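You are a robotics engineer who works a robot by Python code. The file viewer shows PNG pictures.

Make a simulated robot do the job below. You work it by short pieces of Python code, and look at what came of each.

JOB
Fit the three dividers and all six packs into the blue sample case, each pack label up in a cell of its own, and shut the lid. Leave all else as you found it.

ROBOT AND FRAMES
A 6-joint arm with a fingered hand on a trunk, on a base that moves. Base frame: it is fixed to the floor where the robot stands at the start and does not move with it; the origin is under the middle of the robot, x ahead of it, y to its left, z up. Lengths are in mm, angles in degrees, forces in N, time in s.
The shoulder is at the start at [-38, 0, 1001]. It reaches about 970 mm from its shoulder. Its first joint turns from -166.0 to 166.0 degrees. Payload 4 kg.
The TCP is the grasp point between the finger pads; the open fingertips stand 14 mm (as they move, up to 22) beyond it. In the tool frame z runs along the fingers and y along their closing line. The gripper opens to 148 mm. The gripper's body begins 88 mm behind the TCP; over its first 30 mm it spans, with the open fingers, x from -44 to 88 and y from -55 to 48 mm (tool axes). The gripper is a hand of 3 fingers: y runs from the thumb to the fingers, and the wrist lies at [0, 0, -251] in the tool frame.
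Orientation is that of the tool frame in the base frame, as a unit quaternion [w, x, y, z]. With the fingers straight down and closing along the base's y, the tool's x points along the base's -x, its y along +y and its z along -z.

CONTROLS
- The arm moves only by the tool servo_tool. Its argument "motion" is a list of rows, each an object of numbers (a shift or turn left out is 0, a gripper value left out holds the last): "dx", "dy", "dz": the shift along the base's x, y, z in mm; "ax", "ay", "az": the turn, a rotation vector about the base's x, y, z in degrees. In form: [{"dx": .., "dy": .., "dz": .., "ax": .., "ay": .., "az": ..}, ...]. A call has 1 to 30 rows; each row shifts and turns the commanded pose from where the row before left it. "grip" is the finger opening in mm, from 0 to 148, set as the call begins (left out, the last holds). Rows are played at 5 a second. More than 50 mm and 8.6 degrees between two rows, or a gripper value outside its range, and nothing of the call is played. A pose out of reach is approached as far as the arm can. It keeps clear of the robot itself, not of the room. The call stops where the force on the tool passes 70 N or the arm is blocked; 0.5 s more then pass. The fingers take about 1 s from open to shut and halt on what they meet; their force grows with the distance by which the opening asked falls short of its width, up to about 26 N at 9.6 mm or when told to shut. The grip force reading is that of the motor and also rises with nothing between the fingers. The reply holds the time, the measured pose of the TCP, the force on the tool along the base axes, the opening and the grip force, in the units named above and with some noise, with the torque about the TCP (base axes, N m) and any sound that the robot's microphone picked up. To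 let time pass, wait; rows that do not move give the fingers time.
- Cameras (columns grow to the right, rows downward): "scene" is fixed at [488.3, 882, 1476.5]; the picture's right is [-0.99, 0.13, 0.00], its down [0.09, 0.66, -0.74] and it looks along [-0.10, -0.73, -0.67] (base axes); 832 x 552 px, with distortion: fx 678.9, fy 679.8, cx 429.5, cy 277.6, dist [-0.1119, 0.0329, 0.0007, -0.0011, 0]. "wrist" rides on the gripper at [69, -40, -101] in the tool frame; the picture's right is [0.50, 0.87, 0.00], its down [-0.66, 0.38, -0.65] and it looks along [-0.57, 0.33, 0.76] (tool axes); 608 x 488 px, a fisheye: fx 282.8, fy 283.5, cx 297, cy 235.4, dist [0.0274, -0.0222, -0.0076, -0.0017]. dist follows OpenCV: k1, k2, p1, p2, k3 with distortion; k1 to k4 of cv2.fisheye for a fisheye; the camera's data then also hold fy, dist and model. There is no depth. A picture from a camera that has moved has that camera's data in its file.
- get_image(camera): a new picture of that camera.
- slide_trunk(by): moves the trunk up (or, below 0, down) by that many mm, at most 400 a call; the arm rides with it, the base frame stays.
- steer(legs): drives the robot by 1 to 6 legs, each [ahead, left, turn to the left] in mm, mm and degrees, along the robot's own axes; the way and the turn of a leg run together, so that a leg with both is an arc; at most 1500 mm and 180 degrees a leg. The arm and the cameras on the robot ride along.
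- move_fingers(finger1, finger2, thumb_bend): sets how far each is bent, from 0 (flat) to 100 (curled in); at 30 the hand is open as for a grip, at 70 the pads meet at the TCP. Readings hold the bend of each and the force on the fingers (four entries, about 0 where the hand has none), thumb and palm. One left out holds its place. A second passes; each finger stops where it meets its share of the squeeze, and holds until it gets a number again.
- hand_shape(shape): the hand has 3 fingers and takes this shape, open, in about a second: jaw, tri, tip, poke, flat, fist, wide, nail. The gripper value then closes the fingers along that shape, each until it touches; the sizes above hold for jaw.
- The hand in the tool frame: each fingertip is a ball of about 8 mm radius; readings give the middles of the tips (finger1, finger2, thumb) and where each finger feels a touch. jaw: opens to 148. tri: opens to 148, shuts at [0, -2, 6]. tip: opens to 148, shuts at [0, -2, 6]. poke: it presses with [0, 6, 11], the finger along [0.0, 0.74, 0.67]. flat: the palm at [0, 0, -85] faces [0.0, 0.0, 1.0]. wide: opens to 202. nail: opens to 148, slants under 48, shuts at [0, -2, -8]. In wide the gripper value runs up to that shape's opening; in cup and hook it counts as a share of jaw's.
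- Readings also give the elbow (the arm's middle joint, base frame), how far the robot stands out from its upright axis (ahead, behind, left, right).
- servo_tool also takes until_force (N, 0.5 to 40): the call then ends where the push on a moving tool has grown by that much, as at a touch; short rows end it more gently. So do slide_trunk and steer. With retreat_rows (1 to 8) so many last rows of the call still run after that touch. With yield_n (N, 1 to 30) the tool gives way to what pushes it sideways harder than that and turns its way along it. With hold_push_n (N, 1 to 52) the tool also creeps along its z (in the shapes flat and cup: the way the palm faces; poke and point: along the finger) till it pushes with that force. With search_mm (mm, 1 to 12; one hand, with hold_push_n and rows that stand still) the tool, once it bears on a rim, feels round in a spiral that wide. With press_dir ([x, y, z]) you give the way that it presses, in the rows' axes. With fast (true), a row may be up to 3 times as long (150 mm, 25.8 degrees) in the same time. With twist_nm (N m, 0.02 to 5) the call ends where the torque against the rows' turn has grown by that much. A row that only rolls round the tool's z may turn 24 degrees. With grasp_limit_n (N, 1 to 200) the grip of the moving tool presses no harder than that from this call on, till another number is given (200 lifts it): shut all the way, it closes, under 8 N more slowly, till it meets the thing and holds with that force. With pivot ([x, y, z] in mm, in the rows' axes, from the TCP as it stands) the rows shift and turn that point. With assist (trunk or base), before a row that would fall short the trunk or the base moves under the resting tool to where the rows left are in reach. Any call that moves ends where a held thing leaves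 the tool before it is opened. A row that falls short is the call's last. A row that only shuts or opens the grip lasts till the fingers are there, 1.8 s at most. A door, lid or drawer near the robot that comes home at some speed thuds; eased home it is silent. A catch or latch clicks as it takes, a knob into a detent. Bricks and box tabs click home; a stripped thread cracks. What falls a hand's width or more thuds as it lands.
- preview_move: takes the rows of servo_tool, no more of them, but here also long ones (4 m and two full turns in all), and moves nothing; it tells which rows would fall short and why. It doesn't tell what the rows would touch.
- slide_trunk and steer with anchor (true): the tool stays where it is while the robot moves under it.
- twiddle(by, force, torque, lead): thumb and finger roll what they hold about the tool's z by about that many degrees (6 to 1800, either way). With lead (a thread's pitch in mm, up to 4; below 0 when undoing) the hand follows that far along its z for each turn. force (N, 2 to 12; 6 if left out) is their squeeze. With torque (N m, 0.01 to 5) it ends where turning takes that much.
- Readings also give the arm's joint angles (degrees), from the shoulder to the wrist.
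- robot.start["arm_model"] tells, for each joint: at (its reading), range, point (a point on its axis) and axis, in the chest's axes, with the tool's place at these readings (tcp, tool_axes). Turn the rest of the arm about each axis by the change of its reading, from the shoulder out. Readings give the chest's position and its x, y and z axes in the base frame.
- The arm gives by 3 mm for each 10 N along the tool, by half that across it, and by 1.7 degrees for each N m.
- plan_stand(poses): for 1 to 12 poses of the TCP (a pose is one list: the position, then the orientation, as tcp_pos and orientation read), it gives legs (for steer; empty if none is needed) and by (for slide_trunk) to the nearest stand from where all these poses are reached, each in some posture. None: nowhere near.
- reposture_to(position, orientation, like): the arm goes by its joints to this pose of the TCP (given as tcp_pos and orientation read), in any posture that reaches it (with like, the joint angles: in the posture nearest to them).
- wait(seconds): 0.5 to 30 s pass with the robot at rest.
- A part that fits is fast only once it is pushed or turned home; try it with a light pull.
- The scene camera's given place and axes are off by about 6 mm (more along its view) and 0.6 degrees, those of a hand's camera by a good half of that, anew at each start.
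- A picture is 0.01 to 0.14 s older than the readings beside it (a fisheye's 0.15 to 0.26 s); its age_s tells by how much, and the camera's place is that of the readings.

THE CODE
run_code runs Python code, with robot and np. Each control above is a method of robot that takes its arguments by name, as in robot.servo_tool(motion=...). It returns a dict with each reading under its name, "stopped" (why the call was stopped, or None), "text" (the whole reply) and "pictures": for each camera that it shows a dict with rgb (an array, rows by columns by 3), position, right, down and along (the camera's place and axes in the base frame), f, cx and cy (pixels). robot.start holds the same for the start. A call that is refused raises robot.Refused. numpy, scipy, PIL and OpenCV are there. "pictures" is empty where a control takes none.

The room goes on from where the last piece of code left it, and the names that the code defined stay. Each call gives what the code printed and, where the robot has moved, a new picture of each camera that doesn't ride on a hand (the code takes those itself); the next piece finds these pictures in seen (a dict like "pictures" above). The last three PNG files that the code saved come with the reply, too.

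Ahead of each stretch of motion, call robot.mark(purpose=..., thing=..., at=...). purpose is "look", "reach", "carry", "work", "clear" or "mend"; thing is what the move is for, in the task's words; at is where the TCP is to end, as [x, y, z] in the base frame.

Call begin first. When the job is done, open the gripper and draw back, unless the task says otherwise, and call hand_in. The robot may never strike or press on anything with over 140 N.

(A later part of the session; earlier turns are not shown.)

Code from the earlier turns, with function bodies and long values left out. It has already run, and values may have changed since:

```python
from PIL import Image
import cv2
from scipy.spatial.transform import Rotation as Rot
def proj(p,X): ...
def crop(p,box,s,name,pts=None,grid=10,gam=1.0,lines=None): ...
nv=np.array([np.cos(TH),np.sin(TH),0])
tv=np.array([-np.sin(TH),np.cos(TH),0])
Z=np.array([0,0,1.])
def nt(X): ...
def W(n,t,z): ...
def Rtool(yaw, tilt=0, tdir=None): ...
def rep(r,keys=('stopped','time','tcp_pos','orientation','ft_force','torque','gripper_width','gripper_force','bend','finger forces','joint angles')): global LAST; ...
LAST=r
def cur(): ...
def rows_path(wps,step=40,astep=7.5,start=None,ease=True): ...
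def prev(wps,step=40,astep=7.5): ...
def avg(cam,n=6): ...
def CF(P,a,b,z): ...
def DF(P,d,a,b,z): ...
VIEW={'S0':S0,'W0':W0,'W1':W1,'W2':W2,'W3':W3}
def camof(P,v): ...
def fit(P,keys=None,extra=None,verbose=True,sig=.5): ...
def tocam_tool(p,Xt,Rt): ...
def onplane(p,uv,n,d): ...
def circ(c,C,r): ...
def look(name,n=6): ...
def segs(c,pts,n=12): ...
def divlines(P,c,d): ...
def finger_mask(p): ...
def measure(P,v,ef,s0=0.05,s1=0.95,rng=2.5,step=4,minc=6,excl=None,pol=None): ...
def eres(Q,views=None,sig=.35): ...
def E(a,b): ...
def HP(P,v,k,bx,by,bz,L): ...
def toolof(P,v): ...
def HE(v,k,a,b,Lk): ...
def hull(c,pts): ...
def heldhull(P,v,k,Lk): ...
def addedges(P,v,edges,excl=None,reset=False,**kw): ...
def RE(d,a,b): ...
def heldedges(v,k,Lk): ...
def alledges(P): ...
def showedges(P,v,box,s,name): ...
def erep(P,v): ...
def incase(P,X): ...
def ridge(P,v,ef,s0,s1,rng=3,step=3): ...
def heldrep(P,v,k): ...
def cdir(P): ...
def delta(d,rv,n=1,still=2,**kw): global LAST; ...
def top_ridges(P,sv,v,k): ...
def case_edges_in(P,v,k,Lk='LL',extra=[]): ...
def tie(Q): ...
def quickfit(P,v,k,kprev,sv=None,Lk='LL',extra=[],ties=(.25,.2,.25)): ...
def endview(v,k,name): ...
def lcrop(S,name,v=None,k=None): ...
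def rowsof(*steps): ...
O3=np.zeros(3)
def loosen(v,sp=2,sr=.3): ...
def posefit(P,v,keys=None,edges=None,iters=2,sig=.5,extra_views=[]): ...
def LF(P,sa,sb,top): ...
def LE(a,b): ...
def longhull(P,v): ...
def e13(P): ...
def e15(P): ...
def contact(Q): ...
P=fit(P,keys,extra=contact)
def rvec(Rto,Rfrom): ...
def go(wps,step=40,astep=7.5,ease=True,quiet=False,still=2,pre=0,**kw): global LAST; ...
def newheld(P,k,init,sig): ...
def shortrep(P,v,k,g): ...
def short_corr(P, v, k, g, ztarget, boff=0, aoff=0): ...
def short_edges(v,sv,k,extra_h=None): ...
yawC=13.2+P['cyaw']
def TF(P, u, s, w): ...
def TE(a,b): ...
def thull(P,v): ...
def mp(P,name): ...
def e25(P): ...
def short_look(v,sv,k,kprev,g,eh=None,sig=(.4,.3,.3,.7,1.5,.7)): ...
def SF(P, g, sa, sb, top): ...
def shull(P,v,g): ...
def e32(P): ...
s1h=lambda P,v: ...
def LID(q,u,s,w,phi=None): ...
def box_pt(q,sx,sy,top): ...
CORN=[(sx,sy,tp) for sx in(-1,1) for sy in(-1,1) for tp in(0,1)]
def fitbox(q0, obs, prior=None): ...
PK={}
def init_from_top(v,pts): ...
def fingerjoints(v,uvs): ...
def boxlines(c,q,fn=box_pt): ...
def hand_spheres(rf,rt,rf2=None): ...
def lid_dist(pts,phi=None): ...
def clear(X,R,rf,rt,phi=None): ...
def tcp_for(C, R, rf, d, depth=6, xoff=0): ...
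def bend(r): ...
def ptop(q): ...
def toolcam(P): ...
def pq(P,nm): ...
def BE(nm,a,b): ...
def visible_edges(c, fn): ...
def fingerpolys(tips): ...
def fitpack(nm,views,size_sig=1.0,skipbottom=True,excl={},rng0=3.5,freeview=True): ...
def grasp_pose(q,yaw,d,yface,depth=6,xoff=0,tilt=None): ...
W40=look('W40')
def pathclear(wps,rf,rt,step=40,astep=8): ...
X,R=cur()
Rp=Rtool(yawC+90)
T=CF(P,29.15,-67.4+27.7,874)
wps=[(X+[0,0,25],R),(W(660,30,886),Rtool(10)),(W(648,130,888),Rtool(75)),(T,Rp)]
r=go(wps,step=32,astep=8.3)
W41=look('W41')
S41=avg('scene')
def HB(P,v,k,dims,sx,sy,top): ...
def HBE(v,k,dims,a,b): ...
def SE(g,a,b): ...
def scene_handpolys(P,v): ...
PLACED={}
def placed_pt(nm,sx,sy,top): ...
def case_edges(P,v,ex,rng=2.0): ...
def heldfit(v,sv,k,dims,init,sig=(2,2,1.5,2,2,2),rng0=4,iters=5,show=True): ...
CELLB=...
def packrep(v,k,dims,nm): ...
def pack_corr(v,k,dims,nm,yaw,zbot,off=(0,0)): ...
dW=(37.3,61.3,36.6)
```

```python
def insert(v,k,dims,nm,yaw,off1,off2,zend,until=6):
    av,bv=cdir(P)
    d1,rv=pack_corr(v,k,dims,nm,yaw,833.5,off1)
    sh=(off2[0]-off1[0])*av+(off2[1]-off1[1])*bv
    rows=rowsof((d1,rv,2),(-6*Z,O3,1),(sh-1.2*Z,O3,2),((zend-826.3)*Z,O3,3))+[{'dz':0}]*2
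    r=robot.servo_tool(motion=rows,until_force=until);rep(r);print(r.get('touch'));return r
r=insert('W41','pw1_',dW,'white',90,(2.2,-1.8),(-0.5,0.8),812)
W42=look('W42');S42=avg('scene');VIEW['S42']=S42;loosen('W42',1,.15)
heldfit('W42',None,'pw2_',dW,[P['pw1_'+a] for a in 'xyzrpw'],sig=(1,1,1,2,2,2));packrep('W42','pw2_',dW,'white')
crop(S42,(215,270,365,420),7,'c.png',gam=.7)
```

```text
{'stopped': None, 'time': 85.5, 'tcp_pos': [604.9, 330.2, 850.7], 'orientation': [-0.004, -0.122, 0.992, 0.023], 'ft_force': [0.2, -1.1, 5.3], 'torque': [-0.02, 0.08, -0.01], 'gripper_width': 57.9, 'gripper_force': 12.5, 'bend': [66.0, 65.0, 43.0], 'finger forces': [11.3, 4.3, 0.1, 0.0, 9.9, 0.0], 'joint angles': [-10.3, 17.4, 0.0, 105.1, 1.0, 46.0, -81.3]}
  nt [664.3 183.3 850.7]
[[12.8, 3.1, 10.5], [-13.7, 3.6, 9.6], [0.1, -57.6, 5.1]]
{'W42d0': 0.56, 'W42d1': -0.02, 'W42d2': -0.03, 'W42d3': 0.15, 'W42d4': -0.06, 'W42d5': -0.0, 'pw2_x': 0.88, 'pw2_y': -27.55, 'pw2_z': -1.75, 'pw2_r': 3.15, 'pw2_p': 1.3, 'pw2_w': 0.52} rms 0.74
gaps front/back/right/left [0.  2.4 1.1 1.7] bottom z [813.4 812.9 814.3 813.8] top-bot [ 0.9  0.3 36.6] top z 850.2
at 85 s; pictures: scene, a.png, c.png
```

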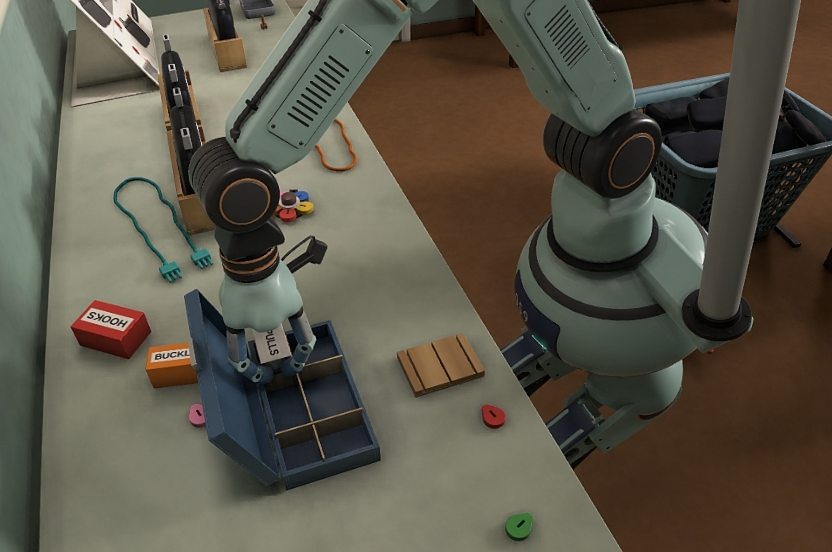

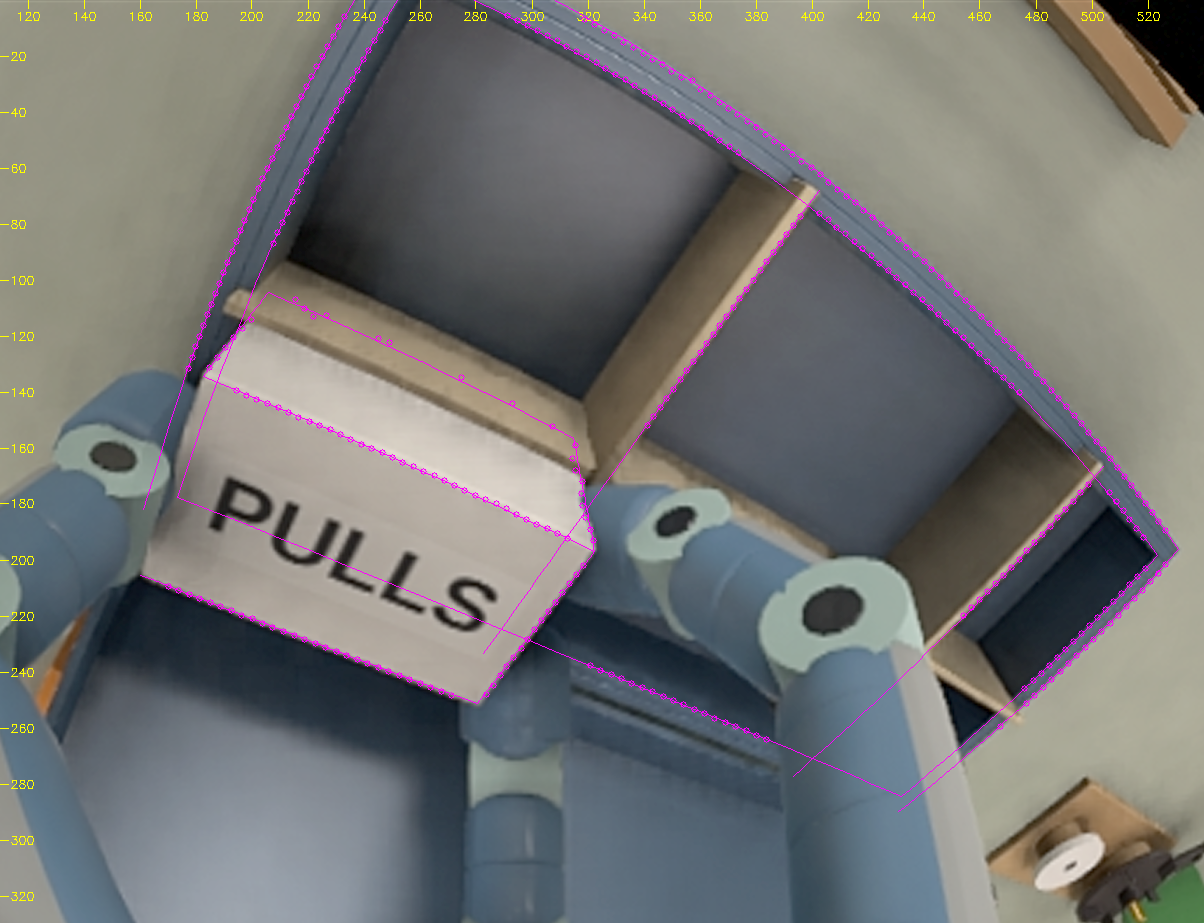

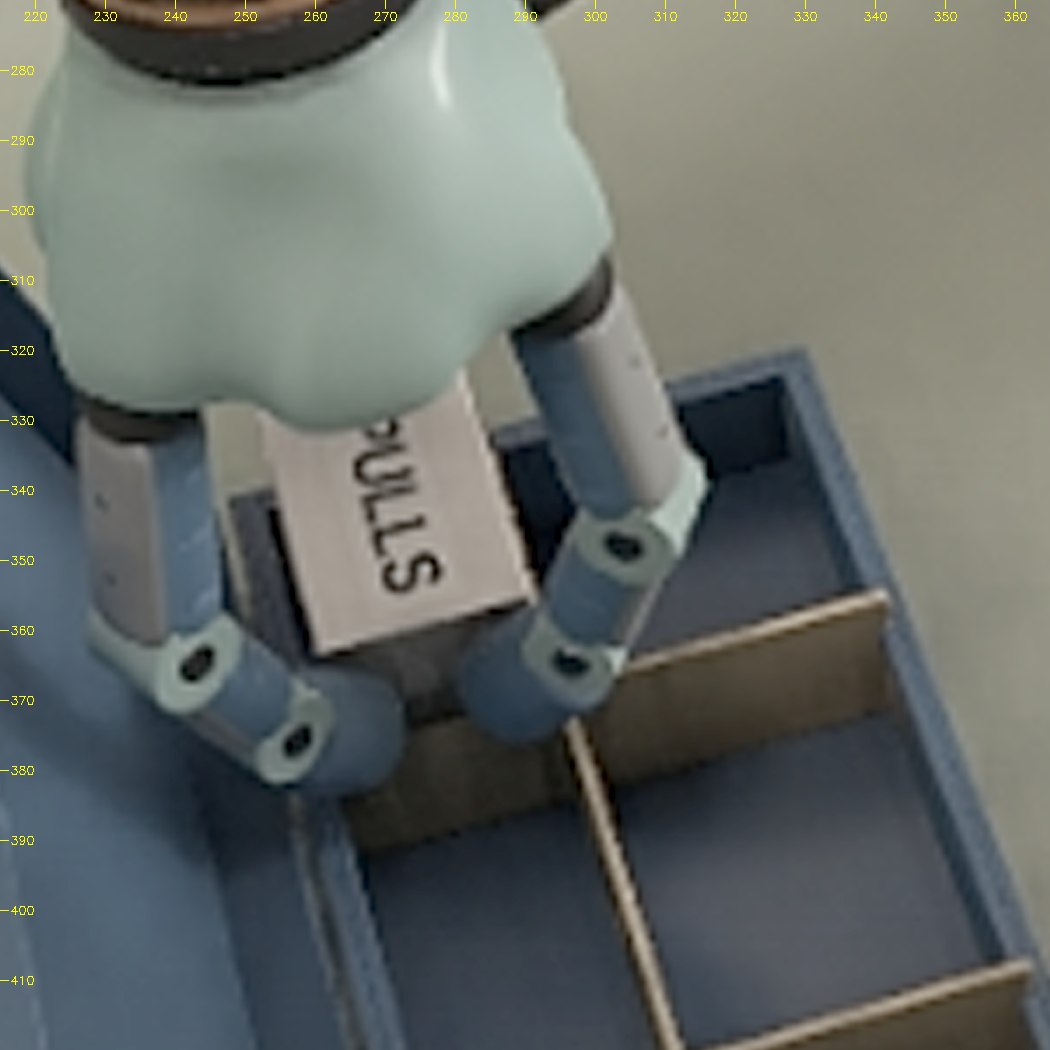

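```python
import inspect
print(LAST['text'][:900])
p=avg('scene');Image.fromarray(p['rgb']).save('s.png')
p=avg('wrist');crop(p,(0,0,608,488),1.8,'a.png',grid=50)
print(PK)
```

```text
time: 85.5
tcp_pos: [604.9, 330.2, 850.7]
orientation: [-0.004, -0.122, 0.992, 0.023]
ft_force: [0.2, -1.1, 5.3]
mean force: [-0.21, -0.71, 3.97]
torque: [-0.02, 0.08, -0.01]
gripper_width: 57.9
gripper_force: 12.5
shape: fingers
bend: [66.0, 65.0, 43.0]
finger forces: [11.3, 4.3, 0.1, 0.0, 9.9, 0.0]
fingertips: [[13.3, 8.7, 5.3], [-12.4, 8.2, 6.1], [-0.2, -63.1, 5.2]]
touch: [[12.8, 3.1, 10.5], [-13.7, 3.6, 9.6], [0.1, -57.6, 5.1]]
joint angles: [-10.3, 17.4, 0.0, 105.1, 1.0, 46.0, -81.3]
elbow: [359.2, 202.4, 1310.3]
joints allow a turn about the tool's z of: [250.0, -90.0]
trunk travel left (down, up): [-150.0, 167.0]
robot x, y, heading: [198.7, 138.4, 13.2]
stands out: [498.0, 316.0, 323.0, 260.0]
chest position: [131.0, 121.1, 1007.2]
chest axes: [[0.954, 0.2269, -0.1958], [-0.2313, 0.9729, 0.0001], [0.1905, 0.0452, 0.9806]]
{'red': array([864.2,  23.3, -37.1,  79.5,  52.7,  37.3]), 'white': array([632.7,  16.5, -19.1,  61.3,  37.3,  36.6]), 'purple': array([ 601.3, -396.8,   18.8,   42.1,   37.9,   35.7]), 'orange': array([776.5, 119.7, -10.6,  81. ,  37.8,  37. ])}
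at 85 s; pictures: s.png, a.png
```

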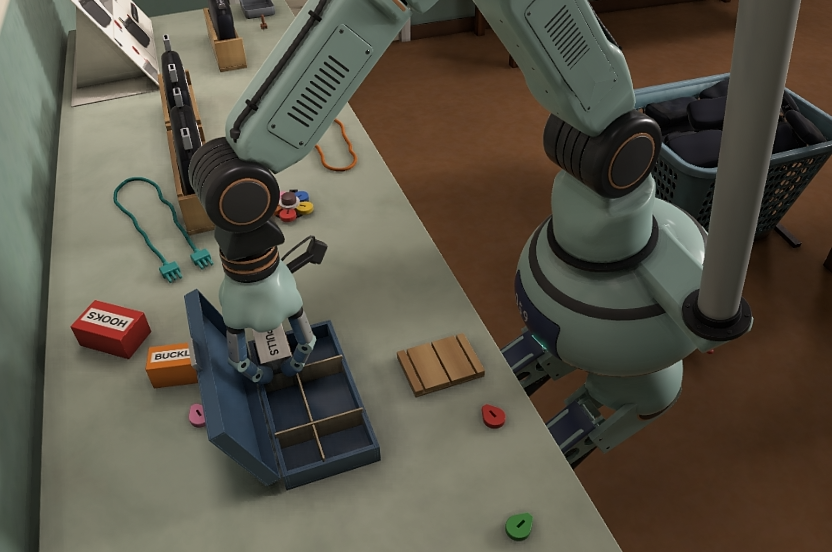

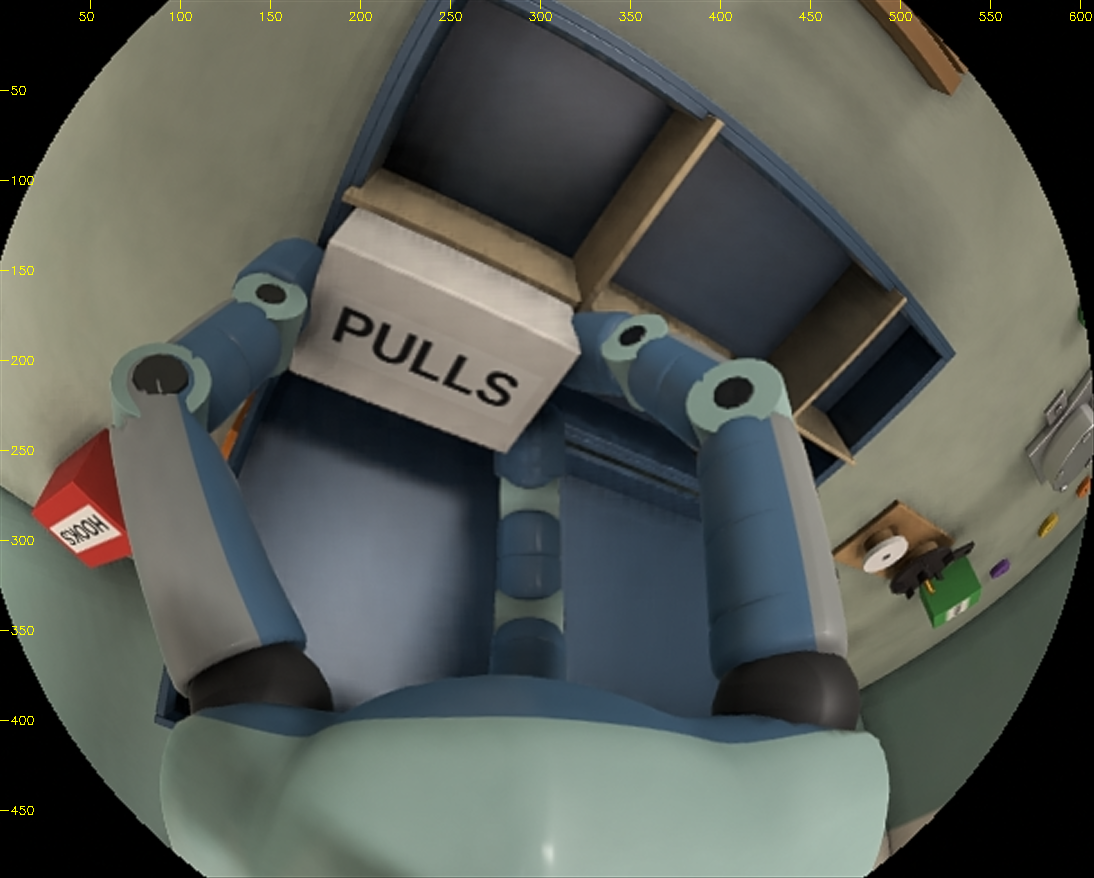

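```python
X,R=cur()
robot.mark(purpose='clear',thing='white pack (PULLS)',at=(X+[0,0,45]).tolist())
r=robot.move_fingers(finger1=63.5,finger2=63,thumb_bend=37);rep(r);print(r['text'][-600:]);print(r.get('touch'),r['fingertips'])
p=avg('wrist');crop(p,(0,0,608,488),1.8,'a.png',grid=50)
```

```text
{'stopped': None, 'time': 86.7, 'tcp_pos': [604.0, 331.6, 850.0], 'orientation': [-0.005, -0.122, 0.992, 0.023], 'ft_force': [-2.3, 0.0, 1.8], 'torque': [0.01, 0.06, 0.02], 'gripper_width': 72.7, 'gripper_force': 1.5, 'bend': [65.0, 63.0, 38.0], 'finger forces': [2.9, 0.0, 0.1, 0.0, 0.1, 0.0], 'joint angles': [-10.3, 17.5, 0.0, 105.1, 1.0, 46.0, -81.3]}
  nt [663.8 184.9 850. ]
torque: [0.01, 0.06, 0.02]
gripper_width: 72.7
gripper_force: 1.5
shape: fingers
bend: [65.0, 63.0, 38.0]
finger forces: [2.9, 0.0, 0.1, 0.0, 0.1, 0.0]
fingertips: [[14.2, 10.9, 6.1], [-18.2, 10.8, 6.9], [0.3, -75.7, 4.1]]
touch: [[14.4, 4.7, 15.3], -, -]
joint angles: [-10.3, 17.5, 0.0, 105.1, 1.0, 46.0, -81.3]
elbow: [360.1, 203.3, 1311.2]
trunk travel left (down, up): [-150.0, 167.0]
robot x, y, heading: [198.7, 138.4, 13.2]
stands out: [501.0, 316.0, 323.0, 260.0]
chest position: [130.9, 121.2, 1007.1]
chest axes: [[0.954, 0.2269, -0.1958], [-0.2314, 0.9729, 0.0], [0.1905, 0.0453, 0.9806]]
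[[14.4, 4.7, 15.3], None, None] [[14.2, 10.9, 6.1], [-18.2, 10.8, 6.9], [0.3, -75.7, 4.1]]
at 87 s; pictures: scene, a.png
```

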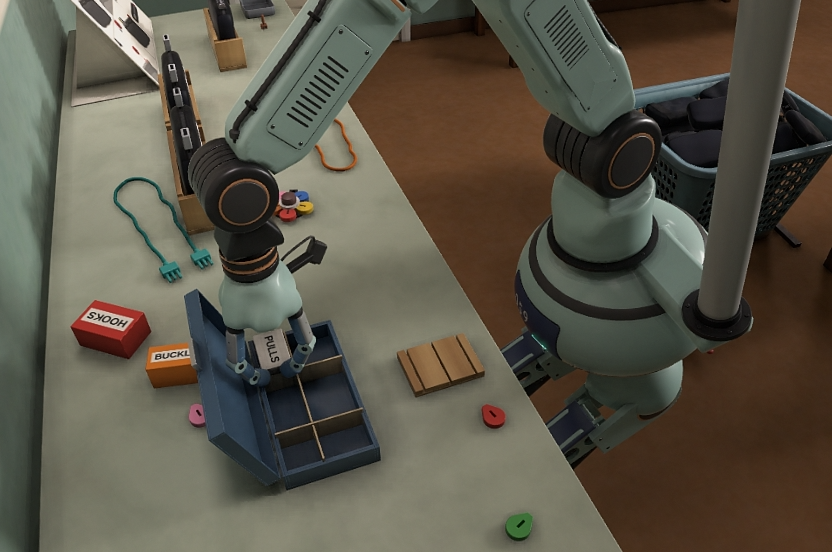

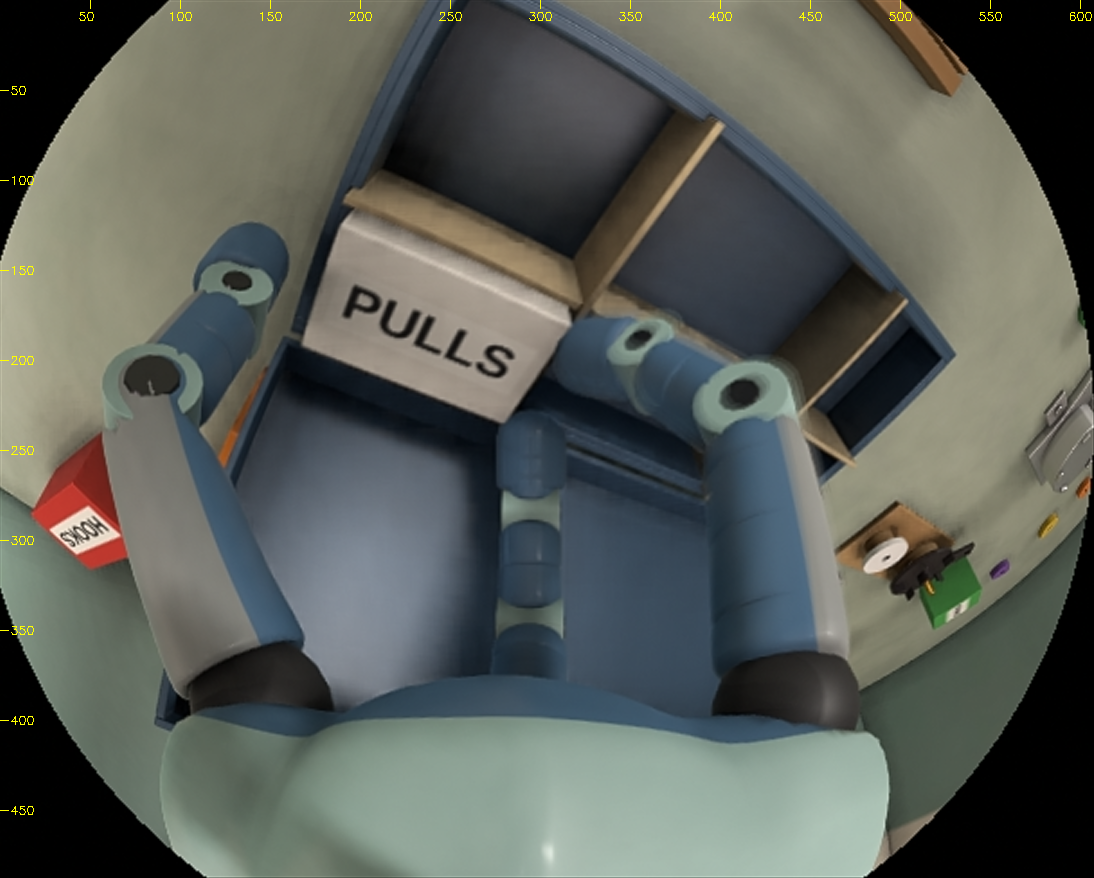

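```python
PLACED['white']=(29.15,-67.4,37.3,61.3,36.6)
q=PK['orange']
for yaw in (92.6,-87.4):
  for xo in (0,10,16,22):
    for tilt in (0,6,10,14):
        R0=Rtool(yaw)
        ax=np.array([np.cos(np.radians(q[2]+13.2)),np.sin(np.radians(q[2]+13.2)),0])
        sx=np.sign(R0[:,0]@ax)
        X,R=grasp_pose(q,yaw,37.5,2.5,6,-sx*xo,0)
        best=None
        for sg in (1,-1):
            X,R=grasp_pose(q,yaw,37.5,2.5,6,-sx*xo,sg*tilt)
            if -R[:,2]@ax>=-1e-6: break
        print(yaw,xo,tilt,sg,nt(X),clear(X,R,20,60),clear(X+40*Z,R,20,60))
```

```text
92.6 0 0 1 [779.5 135.7 832.4] (-11.4, [39.0, -14.0, -97.0]) (-10.5, [44.0, 25.0, -35.0])
92.6 0 6 1 [780.1 135.6 832.4] (-4.4, [39.0, -14.0, -97.0]) (-10.0, [42.0, 24.0, -48.0])
92.6 0 10 1 [780.5 135.5 832.3] (0.3, [39.0, -14.0, -97.0]) (-6.8, [44.0, 25.0, -35.0])
92.6 0 14 1 [780.9 135.4 832.2] (6.4, [39.0, -14.0, -97.0]) (-4.4, [44.0, 25.0, -35.0])
92.6 10 0 1 [789.3 133.8 832.4] (-8.1, [39.0, -14.0, -97.0]) (-5.1, [42.0, 24.0, -48.0])
92.6 10 6 1 [790.  133.7 832.4] (0.6, [39.0, -14.0, -97.0]) (-0.3, [42.0, 24.0, -48.0])
92.6 10 10 1 [790.4 133.6 832.3] (7.6, [39.0, -14.0, -97.0]) (2.4, [44.0, 25.0, -35.0])
92.6 10 14 1 [790.8 133.6 832.2] (13.0, [76.0, -44.0, -110.0]) (4.8, [44.0, 25.0, -35.0])
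92.6 16 0 1 [795.2 132.7 832.4] (-5.4, [39.0, -14.0, -97.0]) (0.5, [42.0, 24.0, -48.0])
92.6 16 6 1 [795.9 132.6 832.4] (5.5, [39.0, -14.0, -97.0]) (5.5, [42.0, 24.0, -48.0])
92.6 16 10 1 [796.3 132.5 832.3] (9.6, [76.0, -44.0, -110.0]) (8.0, [44.0, 25.0, -35.0])
92.6 16 14 1 [796.7 132.5 832.2] (14.7, [76.0, -44.0, -110.0]) (10.3, [44.0, 25.0, -35.0])
92.6 22 0 1 [801.1 131.6 832.4] (-0.5, [39.0, -14.0, -97.0]) (6.1, [42.0, 24.0, -48.0])
92.6 22 6 1 [801.8 131.5 832.4] (6.2, [76.0, -44.0, -110.0]) (11.4, [44.0, 25.0, -35.0])
92.6 22 10 1 [802.2 131.4 832.3] (11.0, [76.0, -44.0, -110.0]) (13.5, [44.0, 25.0, -35.0])
92.6 22 14 1 [802.6 131.4 832.2] (17.0, [76.0, -44.0, -110.0]) (16.0, [44.0, 25.0, -35.0])
-87.4 0 0 1 [773.5 103.7 832.4] (-11.7, [-39.0, -14.0, -97.0]) (16.6, [-30.0, 17.0, -11.0])
-87.4 0 6 -1 [774.2 103.6 832.4] (-4.6, [-39.0, -14.0, -97.0]) (17.1, [-30.0, 17.0, -11.0])
-87.4 0 10 -1 [774.6 103.5 832.3] (-0.2, [-39.0, -14.0, -97.0]) (17.6, [-30.0, 17.0, -11.0])
-87.4 0 14 -1 [775.  103.5 832.2] (5.8, [-39.0, -14.0, -97.0]) (18.1, [-30.0, 17.0, -11.0])
-87.4 10 0 1 [783.4 101.9 832.4] (-8.3, [-39.0, -14.0, -97.0]) (20.7, [-34.0, 19.0, -17.0])
-87.4 10 6 -1 [784.  101.8 832.4] (0.1, [-39.0, -14.0, -97.0]) (21.5, [-34.0, 19.0, -17.0])
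-87.4 10 10 -1 [784.4 101.7 832.3] (7.0, [-39.0, -14.0, -97.0]) (22.3, [-34.0, 19.0, -17.0])
-87.4 10 14 -1 [784.8 101.6 832.2] (13.8, [-42.0, 0.0, -97.0]) (23.1, [-34.0, 19.0, -17.0])
-87.4 16 0 1 [789.3 100.8 832.4] (-5.9, [-39.0, -14.0, -97.0]) (23.0, [-37.0, 21.0, -23.0])
-87.4 16 6 -1 [789.9 100.7 832.4] (4.8, [-39.0, -14.0, -97.0]) (24.1, [-37.0, 21.0, -23.0])
-87.4 16 10 -1 [790.3 100.6 832.3] (11.9, [-42.0, 0.0, -97.0]) (25.0, [-37.0, 21.0, -23.0])
-87.4 16 14 -1 [790.7 100.5 832.2] (18.8, [-42.0, 0.0, -97.0]) (26.1, [-37.0, 21.0, -23.0])
-87.4 22 0 1 [795.2  99.7 832.4] (-1.2, [-39.0, -14.0, -97.0]) (24.7, [-42.0, 24.0, -48.0])
-87.4 22 6 -1 [795.8  99.6 832.4] (9.8, [-42.0, 0.0, -97.0]) (26.3, [-42.0, 24.0, -48.0])
-87.4 22 10 -1 [796.2  99.5 832.3] (16.9, [-42.0, 0.0, -97.0]) (27.8, [-41.0, 23.0, -29.0])
-87.4 22 14 -1 [796.6  99.4 832.2] (24.1, [-42.0, 0.0, -97.0]) (29.1, [-41.0, 23.0, -29.0])
at 87 s; pictures: none, as the robot has not moved
```

```python
q=PK['orange'];ax=np.array([np.cos(np.radians(q[2]+13.2)),np.sin(np.radians(q[2]+13.2)),0])
Xg,Rg=grasp_pose(q,92.6,37.5,2.5,7,16,13);print(nt(Xg),Rg[:,2],clear(Xg,Rg,21,75))
X,R=cur()
Xh=Xg+4*Rg[:,1]+42*Z+12*ax
print('hover',nt(Xh),clear(Xh,Rg,21,75))
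from scipy.spatial.transform import Slerp
def Rmix(Ra,Rb,s): return Slerp([0,1],Rot.from_matrix([Ra,Rb]))(s).as_matrix()
wps=[(X+30*Z-3*nv,R),(W(672,150,935),Rmix(R,Rg,.3)),(W(745,105,962),Rmix(R,Rg,.6)),(W(808,118,930),Rmix(R,Rg,.9)),(Xh,Rg)]
print(pathclear(wps,21,75,step=15))
prev(wps)
# placing check
av,bv=cdir(P)
Rp=Rot.from_rotvec(np.radians(yawC-92.6)*Z).as_matrix()@Rg
loc=Rg.T@(ptop(q)-Xg)
for zb in (812,837,860):
    Xp=CF(P,29.15,9,zb+36.6)-Rp@loc;print(zb,nt(Xp),clear(Xp,Rp,15,43),clear(Xp,Rp,21,55))
```

```text
[796.6 132.5 831.3] [-0.2 -0.  -1. ] (12.5, [76.0, -44.0, -110.0])
hover [809.1 134.2 873.3] (20.9, [45.0, 26.0, -35.0])
(9.7, [14.0, 16.9, 14.5, 13.5, 16.8, 19.5, 20.5, 18.9, 15.7, 10.7, 9.7, 15.9, 21.4, 19.2, 20.0, 20.8, 26.1, 30.6, 29.0, 26.6, 23.9, 20.6, 20.9])
every row is in reach
fingertips at the last pose, as now bent (base frame): [[747.0, 325.0, 868.0], [774.0, 327.0, 862.0], [762.0, 239.0, 867.0]]
812 [680.4 215.9 847.4] (1.2, [-7.0, 41.0, -97.0]) (0.8, [-19.0, 11.0, 5.0])
837 [680.4 215.9 872.4] (16.5, [40.0, 23.0, -47.0]) (14.7, [43.0, 25.0, -48.0])
860 [680.4 215.9 895.4] (16.7, [-41.0, 23.0, -35.0]) (14.4, [-45.0, 26.0, -35.0])
at 87 s; pictures: scene
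```

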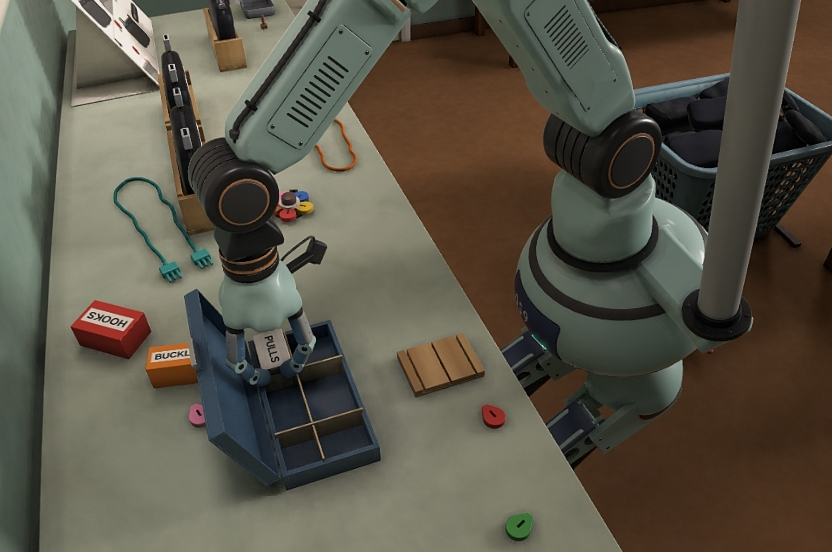

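```python
wps=[(X+32*Z-4*nv,R),(W(668,145,942),Rmix(R,Rg,.3)),(W(745,100,968),Rmix(R,Rg,.6)),(W(808,118,932),Rmix(R,Rg,.9)),(Xh,Rg)]
print(pathclear(wps,21,75,step=15)[0])
robot.mark(purpose='reach',thing='orange pack (BUCKLES)',at=Xg.tolist())
r=go(wps,step=32)
look('W43');loosen('W43',1,.15);VIEW['S43']=avg('scene')
crop(VIEW['W43'],(0,0,608,488),1.8,'a.png',grid=50,lines=boxlines(camof(P,'W43'),PK['orange']))
```

```text
14.2
{'stopped': None, 'time': 90.0, 'tcp_pos': [756.8, 315.7, 872.7], 'orientation': [-0.108, -0.025, 0.994, -0.002], 'ft_force': [0.5, -0.8, -0.7], 'torque': [0.0, 0.03, 0.0], 'gripper_width': 70.4, 'gripper_force': 0.2, 'bend': [63.0, 63.0, 38.0], 'finger forces': [0.0, 0.0, 0.0, 0.1, 0.1, 0.0], 'joint angles': [-3.0, 46.0, 0.0, 47.8, 2.4, 86.9, -76.9]}
  nt [808.9 134.5 872.7]
  rows 14 err [-0.3  0.3 -0.6] [ 0.1 -0.6  0.3]
at 90 s; pictures: scene, a.png
```

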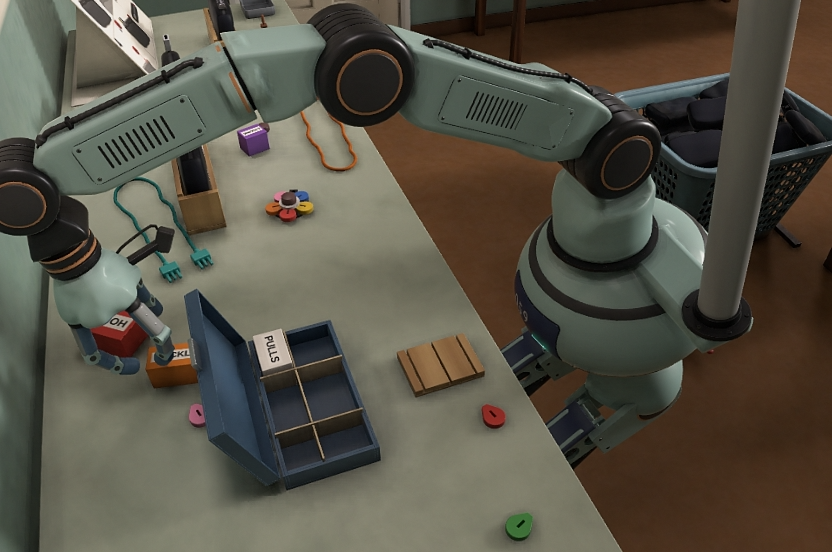

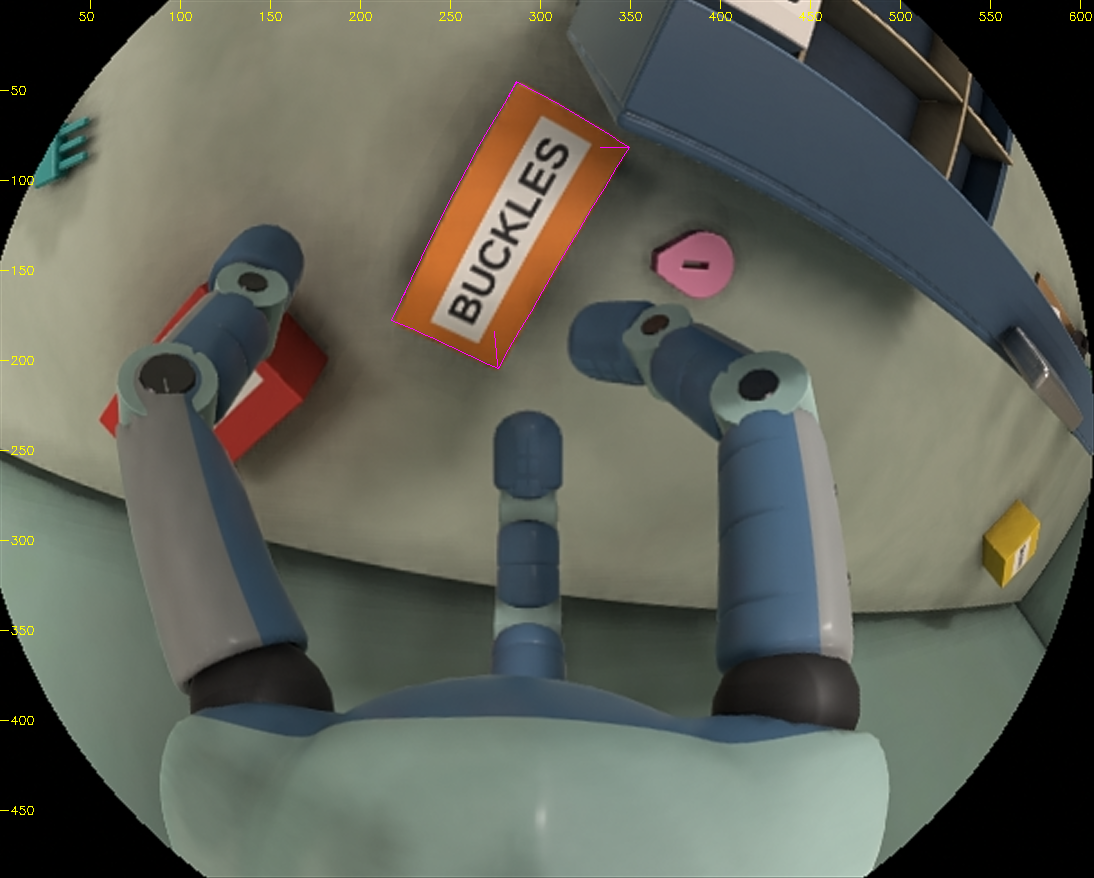

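```python
q=fitpack('orange',['W43','SA'])
Xv,Rv=toolof(P,'W43');X,R=cur();print('tool by vision - reading',Xv-X)
ax=np.array([np.cos(np.radians(q[2]+13.2)),np.sin(np.radians(q[2]+13.2)),0])
Xg,Rg=grasp_pose(q,q[2]+13.2+90,37.5,2.5,7,15,12.5);print(nt(Xg),clear(Xg,Rg,21,75),LAST['fingertips'])
print(pathclear([(Xg+4*Rg[:,1]+12*Z+3*ax,Rg),(Xg+1.5*Rg[:,1],Rg)],21,75,step=8))
```

```text
orange [776.3 120.1 -10.4  81.5  37.3  37.4] rms 0.33 [ 0.1  0.1 -0.5  0.  -0.   0. ]
tool by vision - reading [ 1.8 -0.1  0.4]
[795.2 133.1 831.7] (11.7, [76.0, -44.0, -110.0]) [[18.9, 10.2, 6.1], [-18.0, 10.2, 6.1], [0.1, -72.5, 5.5]]
(10.9, [19.9, 19.8, 20.0, 20.3, 19.4, 13.5, 10.9])
at 90 s; pictures: none, as the robot has not moved
```

```python
Xg=Xg-[1.0,0,0.6]
r=go([(Xg+4*Rg[:,1]+12*Z+3*ax,Rg),(Xg+1.0*Rg[:,1],Rg)],step=16,still=0,until_force=8)
if not r['stopped']:
    r=robot.move_fingers(finger1=66.5,finger2=66.5,thumb_bend=51);rep(r);print(r['fingertips'],r.get('touch'))
p=avg('wrist');crop(p,(0,0,608,488),1.8,'a.png',grid=50)
```

```text
{'stopped': None, 'time': 92.2, 'tcp_pos': [744.7, 312.4, 830.4], 'orientation': [-0.112, -0.025, 0.993, 0.0], 'ft_force': [0.4, -0.8, 1.0], 'torque': [0.01, 0.02, -0.01], 'gripper_width': 70.4, 'gripper_force': 0.1, 'bend': [63.0, 63.0, 38.0], 'finger forces': [0.0, 0.0, 0.1, 0.1, 0.1, 0.1], 'joint angles': [-2.9, 45.8, 0.0, 55.7, 2.7, 79.8, -77.4]}
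  nt [796.4 134.1 830.4]
  rows 4 err [ 1.9  0.2 -0.7] [0.3 0.4 0.1]
{'stopped': None, 'time': 93.4, 'tcp_pos': [744.7, 312.4, 830.6], 'orientation': [-0.112, -0.025, 0.993, 0.0], 'ft_force': [0.0, 0.2, 1.2], 'torque': [0.01, 0.01, -0.02], 'gripper_width': 39.1, 'gripper_force': 0.7, 'bend': [65.0, 66.0, 51.0], 'finger forces': [0.3, 0.1, 0.0, 0.0, 0.7, 0.0], 'joint angles': [-2.9, 45.7, 0.0, 55.7, 2.7, 79.8, -77.4]}
  nt [796.4 134.1 830.6]
[[14.1, 7.6, 5.8], [-14.2, 7.8, 5.7], [-0.1, -44.3, 6.2]] [[14.0, 1.5, 6.0], None, [0.2, -36.3, 5.7]]
at 93 s; pictures: scene, a.png
```

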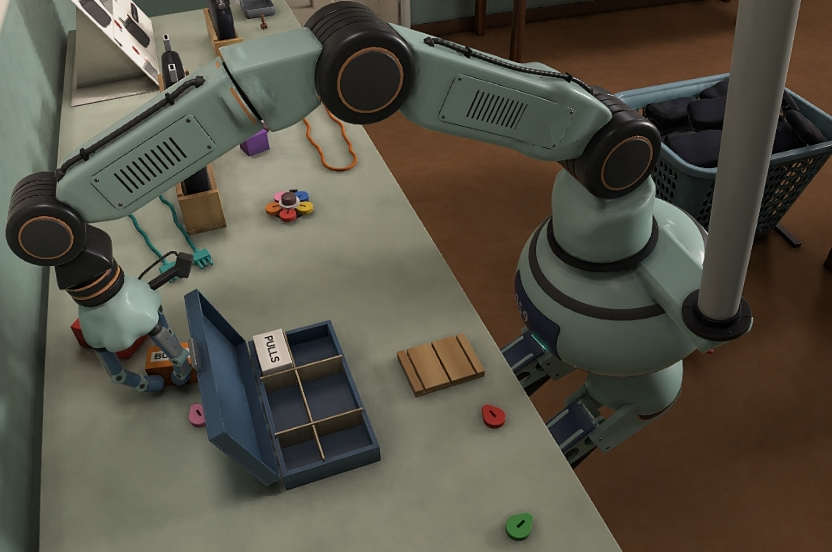

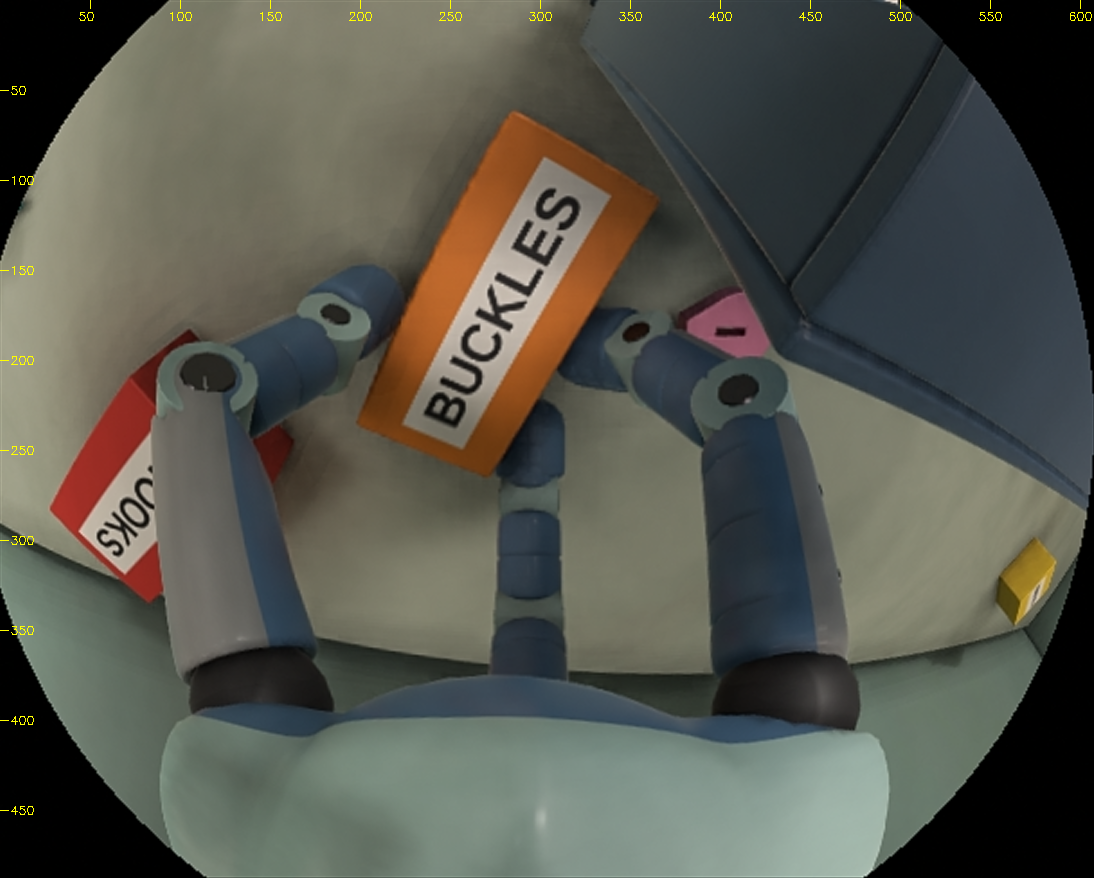

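```python
r=robot.move_fingers(thumb_bend=62);rep(r);print(r['fingertips'],r.get('touch'))
look('W44');loosen('W44',1,.15)
crop(VIEW['W44'],(0,0,608,488),1.8,'a.png',grid=50)
```

```text
{'stopped': None, 'time': 94.3, 'tcp_pos': [744.9, 312.5, 831.1], 'orientation': [-0.111, -0.025, 0.994, -0.001], 'ft_force': [-0.3, 0.0, 1.4], 'torque': [0.0, 0.02, 0.0], 'gripper_width': 36.2, 'gripper_force': 5.8, 'bend': [66.0, 66.0, 54.0], 'finger forces': [3.5, 2.8, 0.1, 0.0, 5.6, 0.0], 'joint angles': [-2.9, 45.7, 0.0, 55.6, 2.6, 79.8, -77.3]}
  nt [796.6 134.1 831.1]
[[12.9, 7.1, 4.7], [-12.5, 6.3, 4.9], [0.8, -41.9, 7.7]] [[12.5, 0.7, 6.2], [-13.3, 0.7, 5.5], [0.9, -36.4, 6.5]]
at 94 s; pictures: scene, a.png
```

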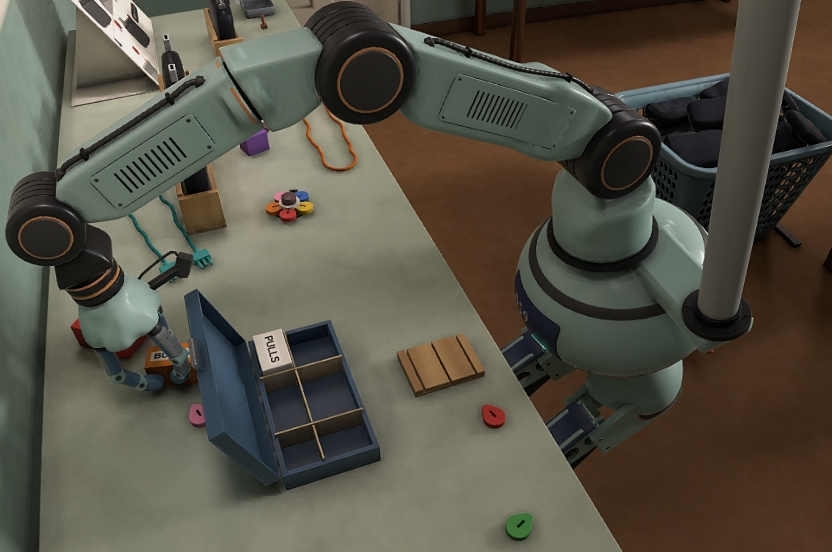

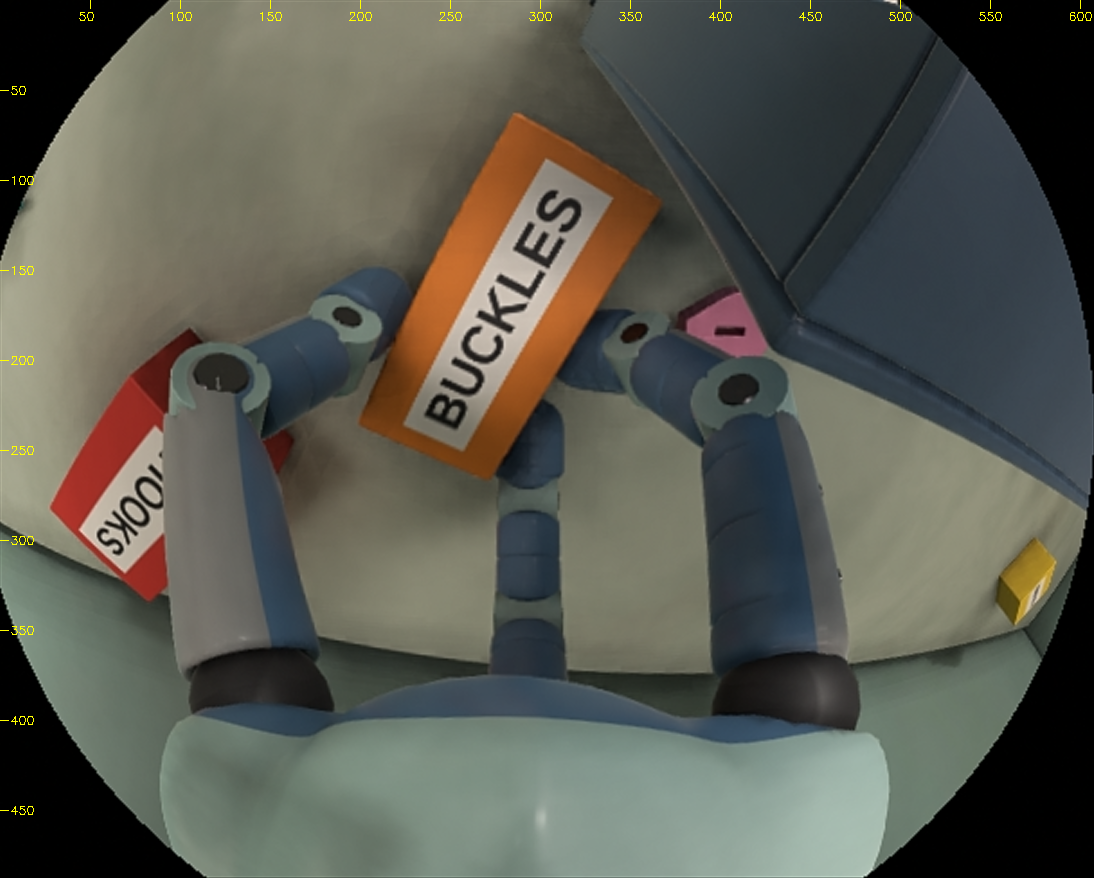

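```python
def packpts(loc,Rh,dims):
    return np.array([loc+Rh@np.array([a*dims[0]/2,b*dims[1]/2,c*dims[2]]) for a in np.linspace(-1,1,7) for b in np.linspace(-1,1,5) for c in (0,.5,1)])
def pathclear2(wps,rf,rt,pp,step=15,astep=4,gstep=40,gastep=7.5):
    X,R=cur();o=[];o2=[]
    for row in rows_path(wps,gstep,gastep):
        for k in range(3):
            X=X+np.array([row['dx'],row['dy'],row['dz']])/3;R=Rot.from_rotvec(np.radians([row['ax'],row['ay'],row['az']])/3).as_matrix()@R
            o.append(clear(X,R,rf,rt)[0]);o2.append(round(float(lid_dist(X+pp@R.T,None).min()),1))
    print('hand',min(o),o[::3],'\npack',min(o2),o2[::3])
q=PK['orange'];X,R=cur();dO=(81.3,37.3,36.8)
Rpk=Rtool(q[2]+13.2+90);Rh=R.T@Rpk;loc=R.T@(ptop(q)+1.0*R[:,1]-X-[1,0,.6]);print(loc,Rot.from_matrix(Rh).as_euler('xyz',degrees=True))
pp=packpts(loc,Rh,dO)
Rp=Rtool(yawC)@Rh.T;Xp=CF(P,29.15-1,9,838+36.8)-Rp@loc;print(nt(Xp),clear(Xp,Rp,15,43))
wps=[(X+30*Z+10*nv-3*tv,R),(W(812,85,915),Rmix(R,Rp,.12)),(W(735,55,950),Rmix(R,Rp,.45)),(W(660,130,940),Rmix(R,Rp,.8)),(Xp+25*Z-6*av,Rp),(Xp,Rp)]
pathclear2(wps,15,43,pp);prev(wps)
```

```text
[ 18.2 -16.4   2.9] [  0.2 -12.7   0.1]
[679.6 214.8 873.7] (17.6, [40.0, 23.0, -47.0])
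hand 17.3 [17.3, 25.1, 30.8, 37.3, 38.6, 39.7, 39.5, 35.7, 37.9, 41.8, 40.6, 33.3, 23.4, 20.6] 
pack 14.1 [17.3, 16.1, 14.2, 14.8, 21.0, 24.3, 31.4, 38.0, 43.7, 49.7, 50.3, 50.5, 48.4, 29.0]
every row is in reach
fingertips at the last pose, as now bent (base frame): [[616.0, 378.0, 871.0], [622.0, 354.0, 865.0], [572.0, 355.0, 865.0]]
at 94 s; pictures: scene
```

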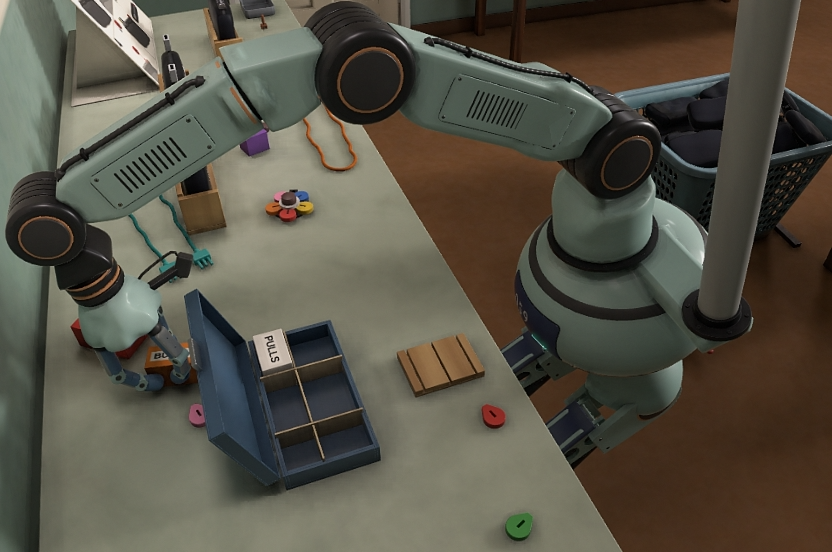

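```python
robot.mark(purpose='carry',thing='orange pack (BUCKLES)',at=(Xp-25*Z).tolist())
r=go(wps,step=36)
look('W45');loosen('W45',1,.15);VIEW['S45']=avg('scene')
e=Rot.from_matrix(Rh).as_euler('xyz',degrees=True)
heldfit('W45','S45','por1_',dO,(*loc,*e))
packrep('W45','por1_',dO,'orange');print(pack_corr('W45','por1_',dO,'orange',0,833.5))
```

```text
{'stopped': None, 'time': 98.0, 'tcp_pos': [613.7, 364.5, 872.7], 'orientation': [-0.088, 0.611, 0.784, 0.067], 'ft_force': [0.6, 0.2, -0.7], 'torque': [0.04, -0.03, 0.04], 'gripper_width': 36.1, 'gripper_force': 5.8, 'bend': [67.0, 67.0, 53.0], 'finger forces': [3.1, 2.6, 0.0, 0.0, 5.7, 0.0], 'joint angles': [-8.5, 17.4, 0.0, 101.3, 14.5, 49.3, -1.9]}
  nt [680.7 214.7 872.7]
  rows 17 err [ 1.1  0.2 -1. ] [-0.1  0.3  0.1]
{'W45d0': -1.05, 'W45d1': 0.52, 'W45d2': 0.33, 'W45d3': 0.04, 'W45d4': -0.1, 'W45d5': 0.02, 'por1_x': 18.42, 'por1_y': -19.24, 'por1_z': 1.45, 'por1_r': -1.68, 'por1_p': -14.03, 'por1_w': 0.87} rms 0.42
gaps front/back/right/left [-0.9  2.7 -1.3  4. ] bottom z [840.3 841.2 838.2 839.2] top-bot [-0.9  0.9 36.8] top z 876.5
(array([ 2.3,  2.7, -7.1]), array([1.1, 1.8, 0.7]))
at 98 s; pictures: scene, a.png, b.png
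```

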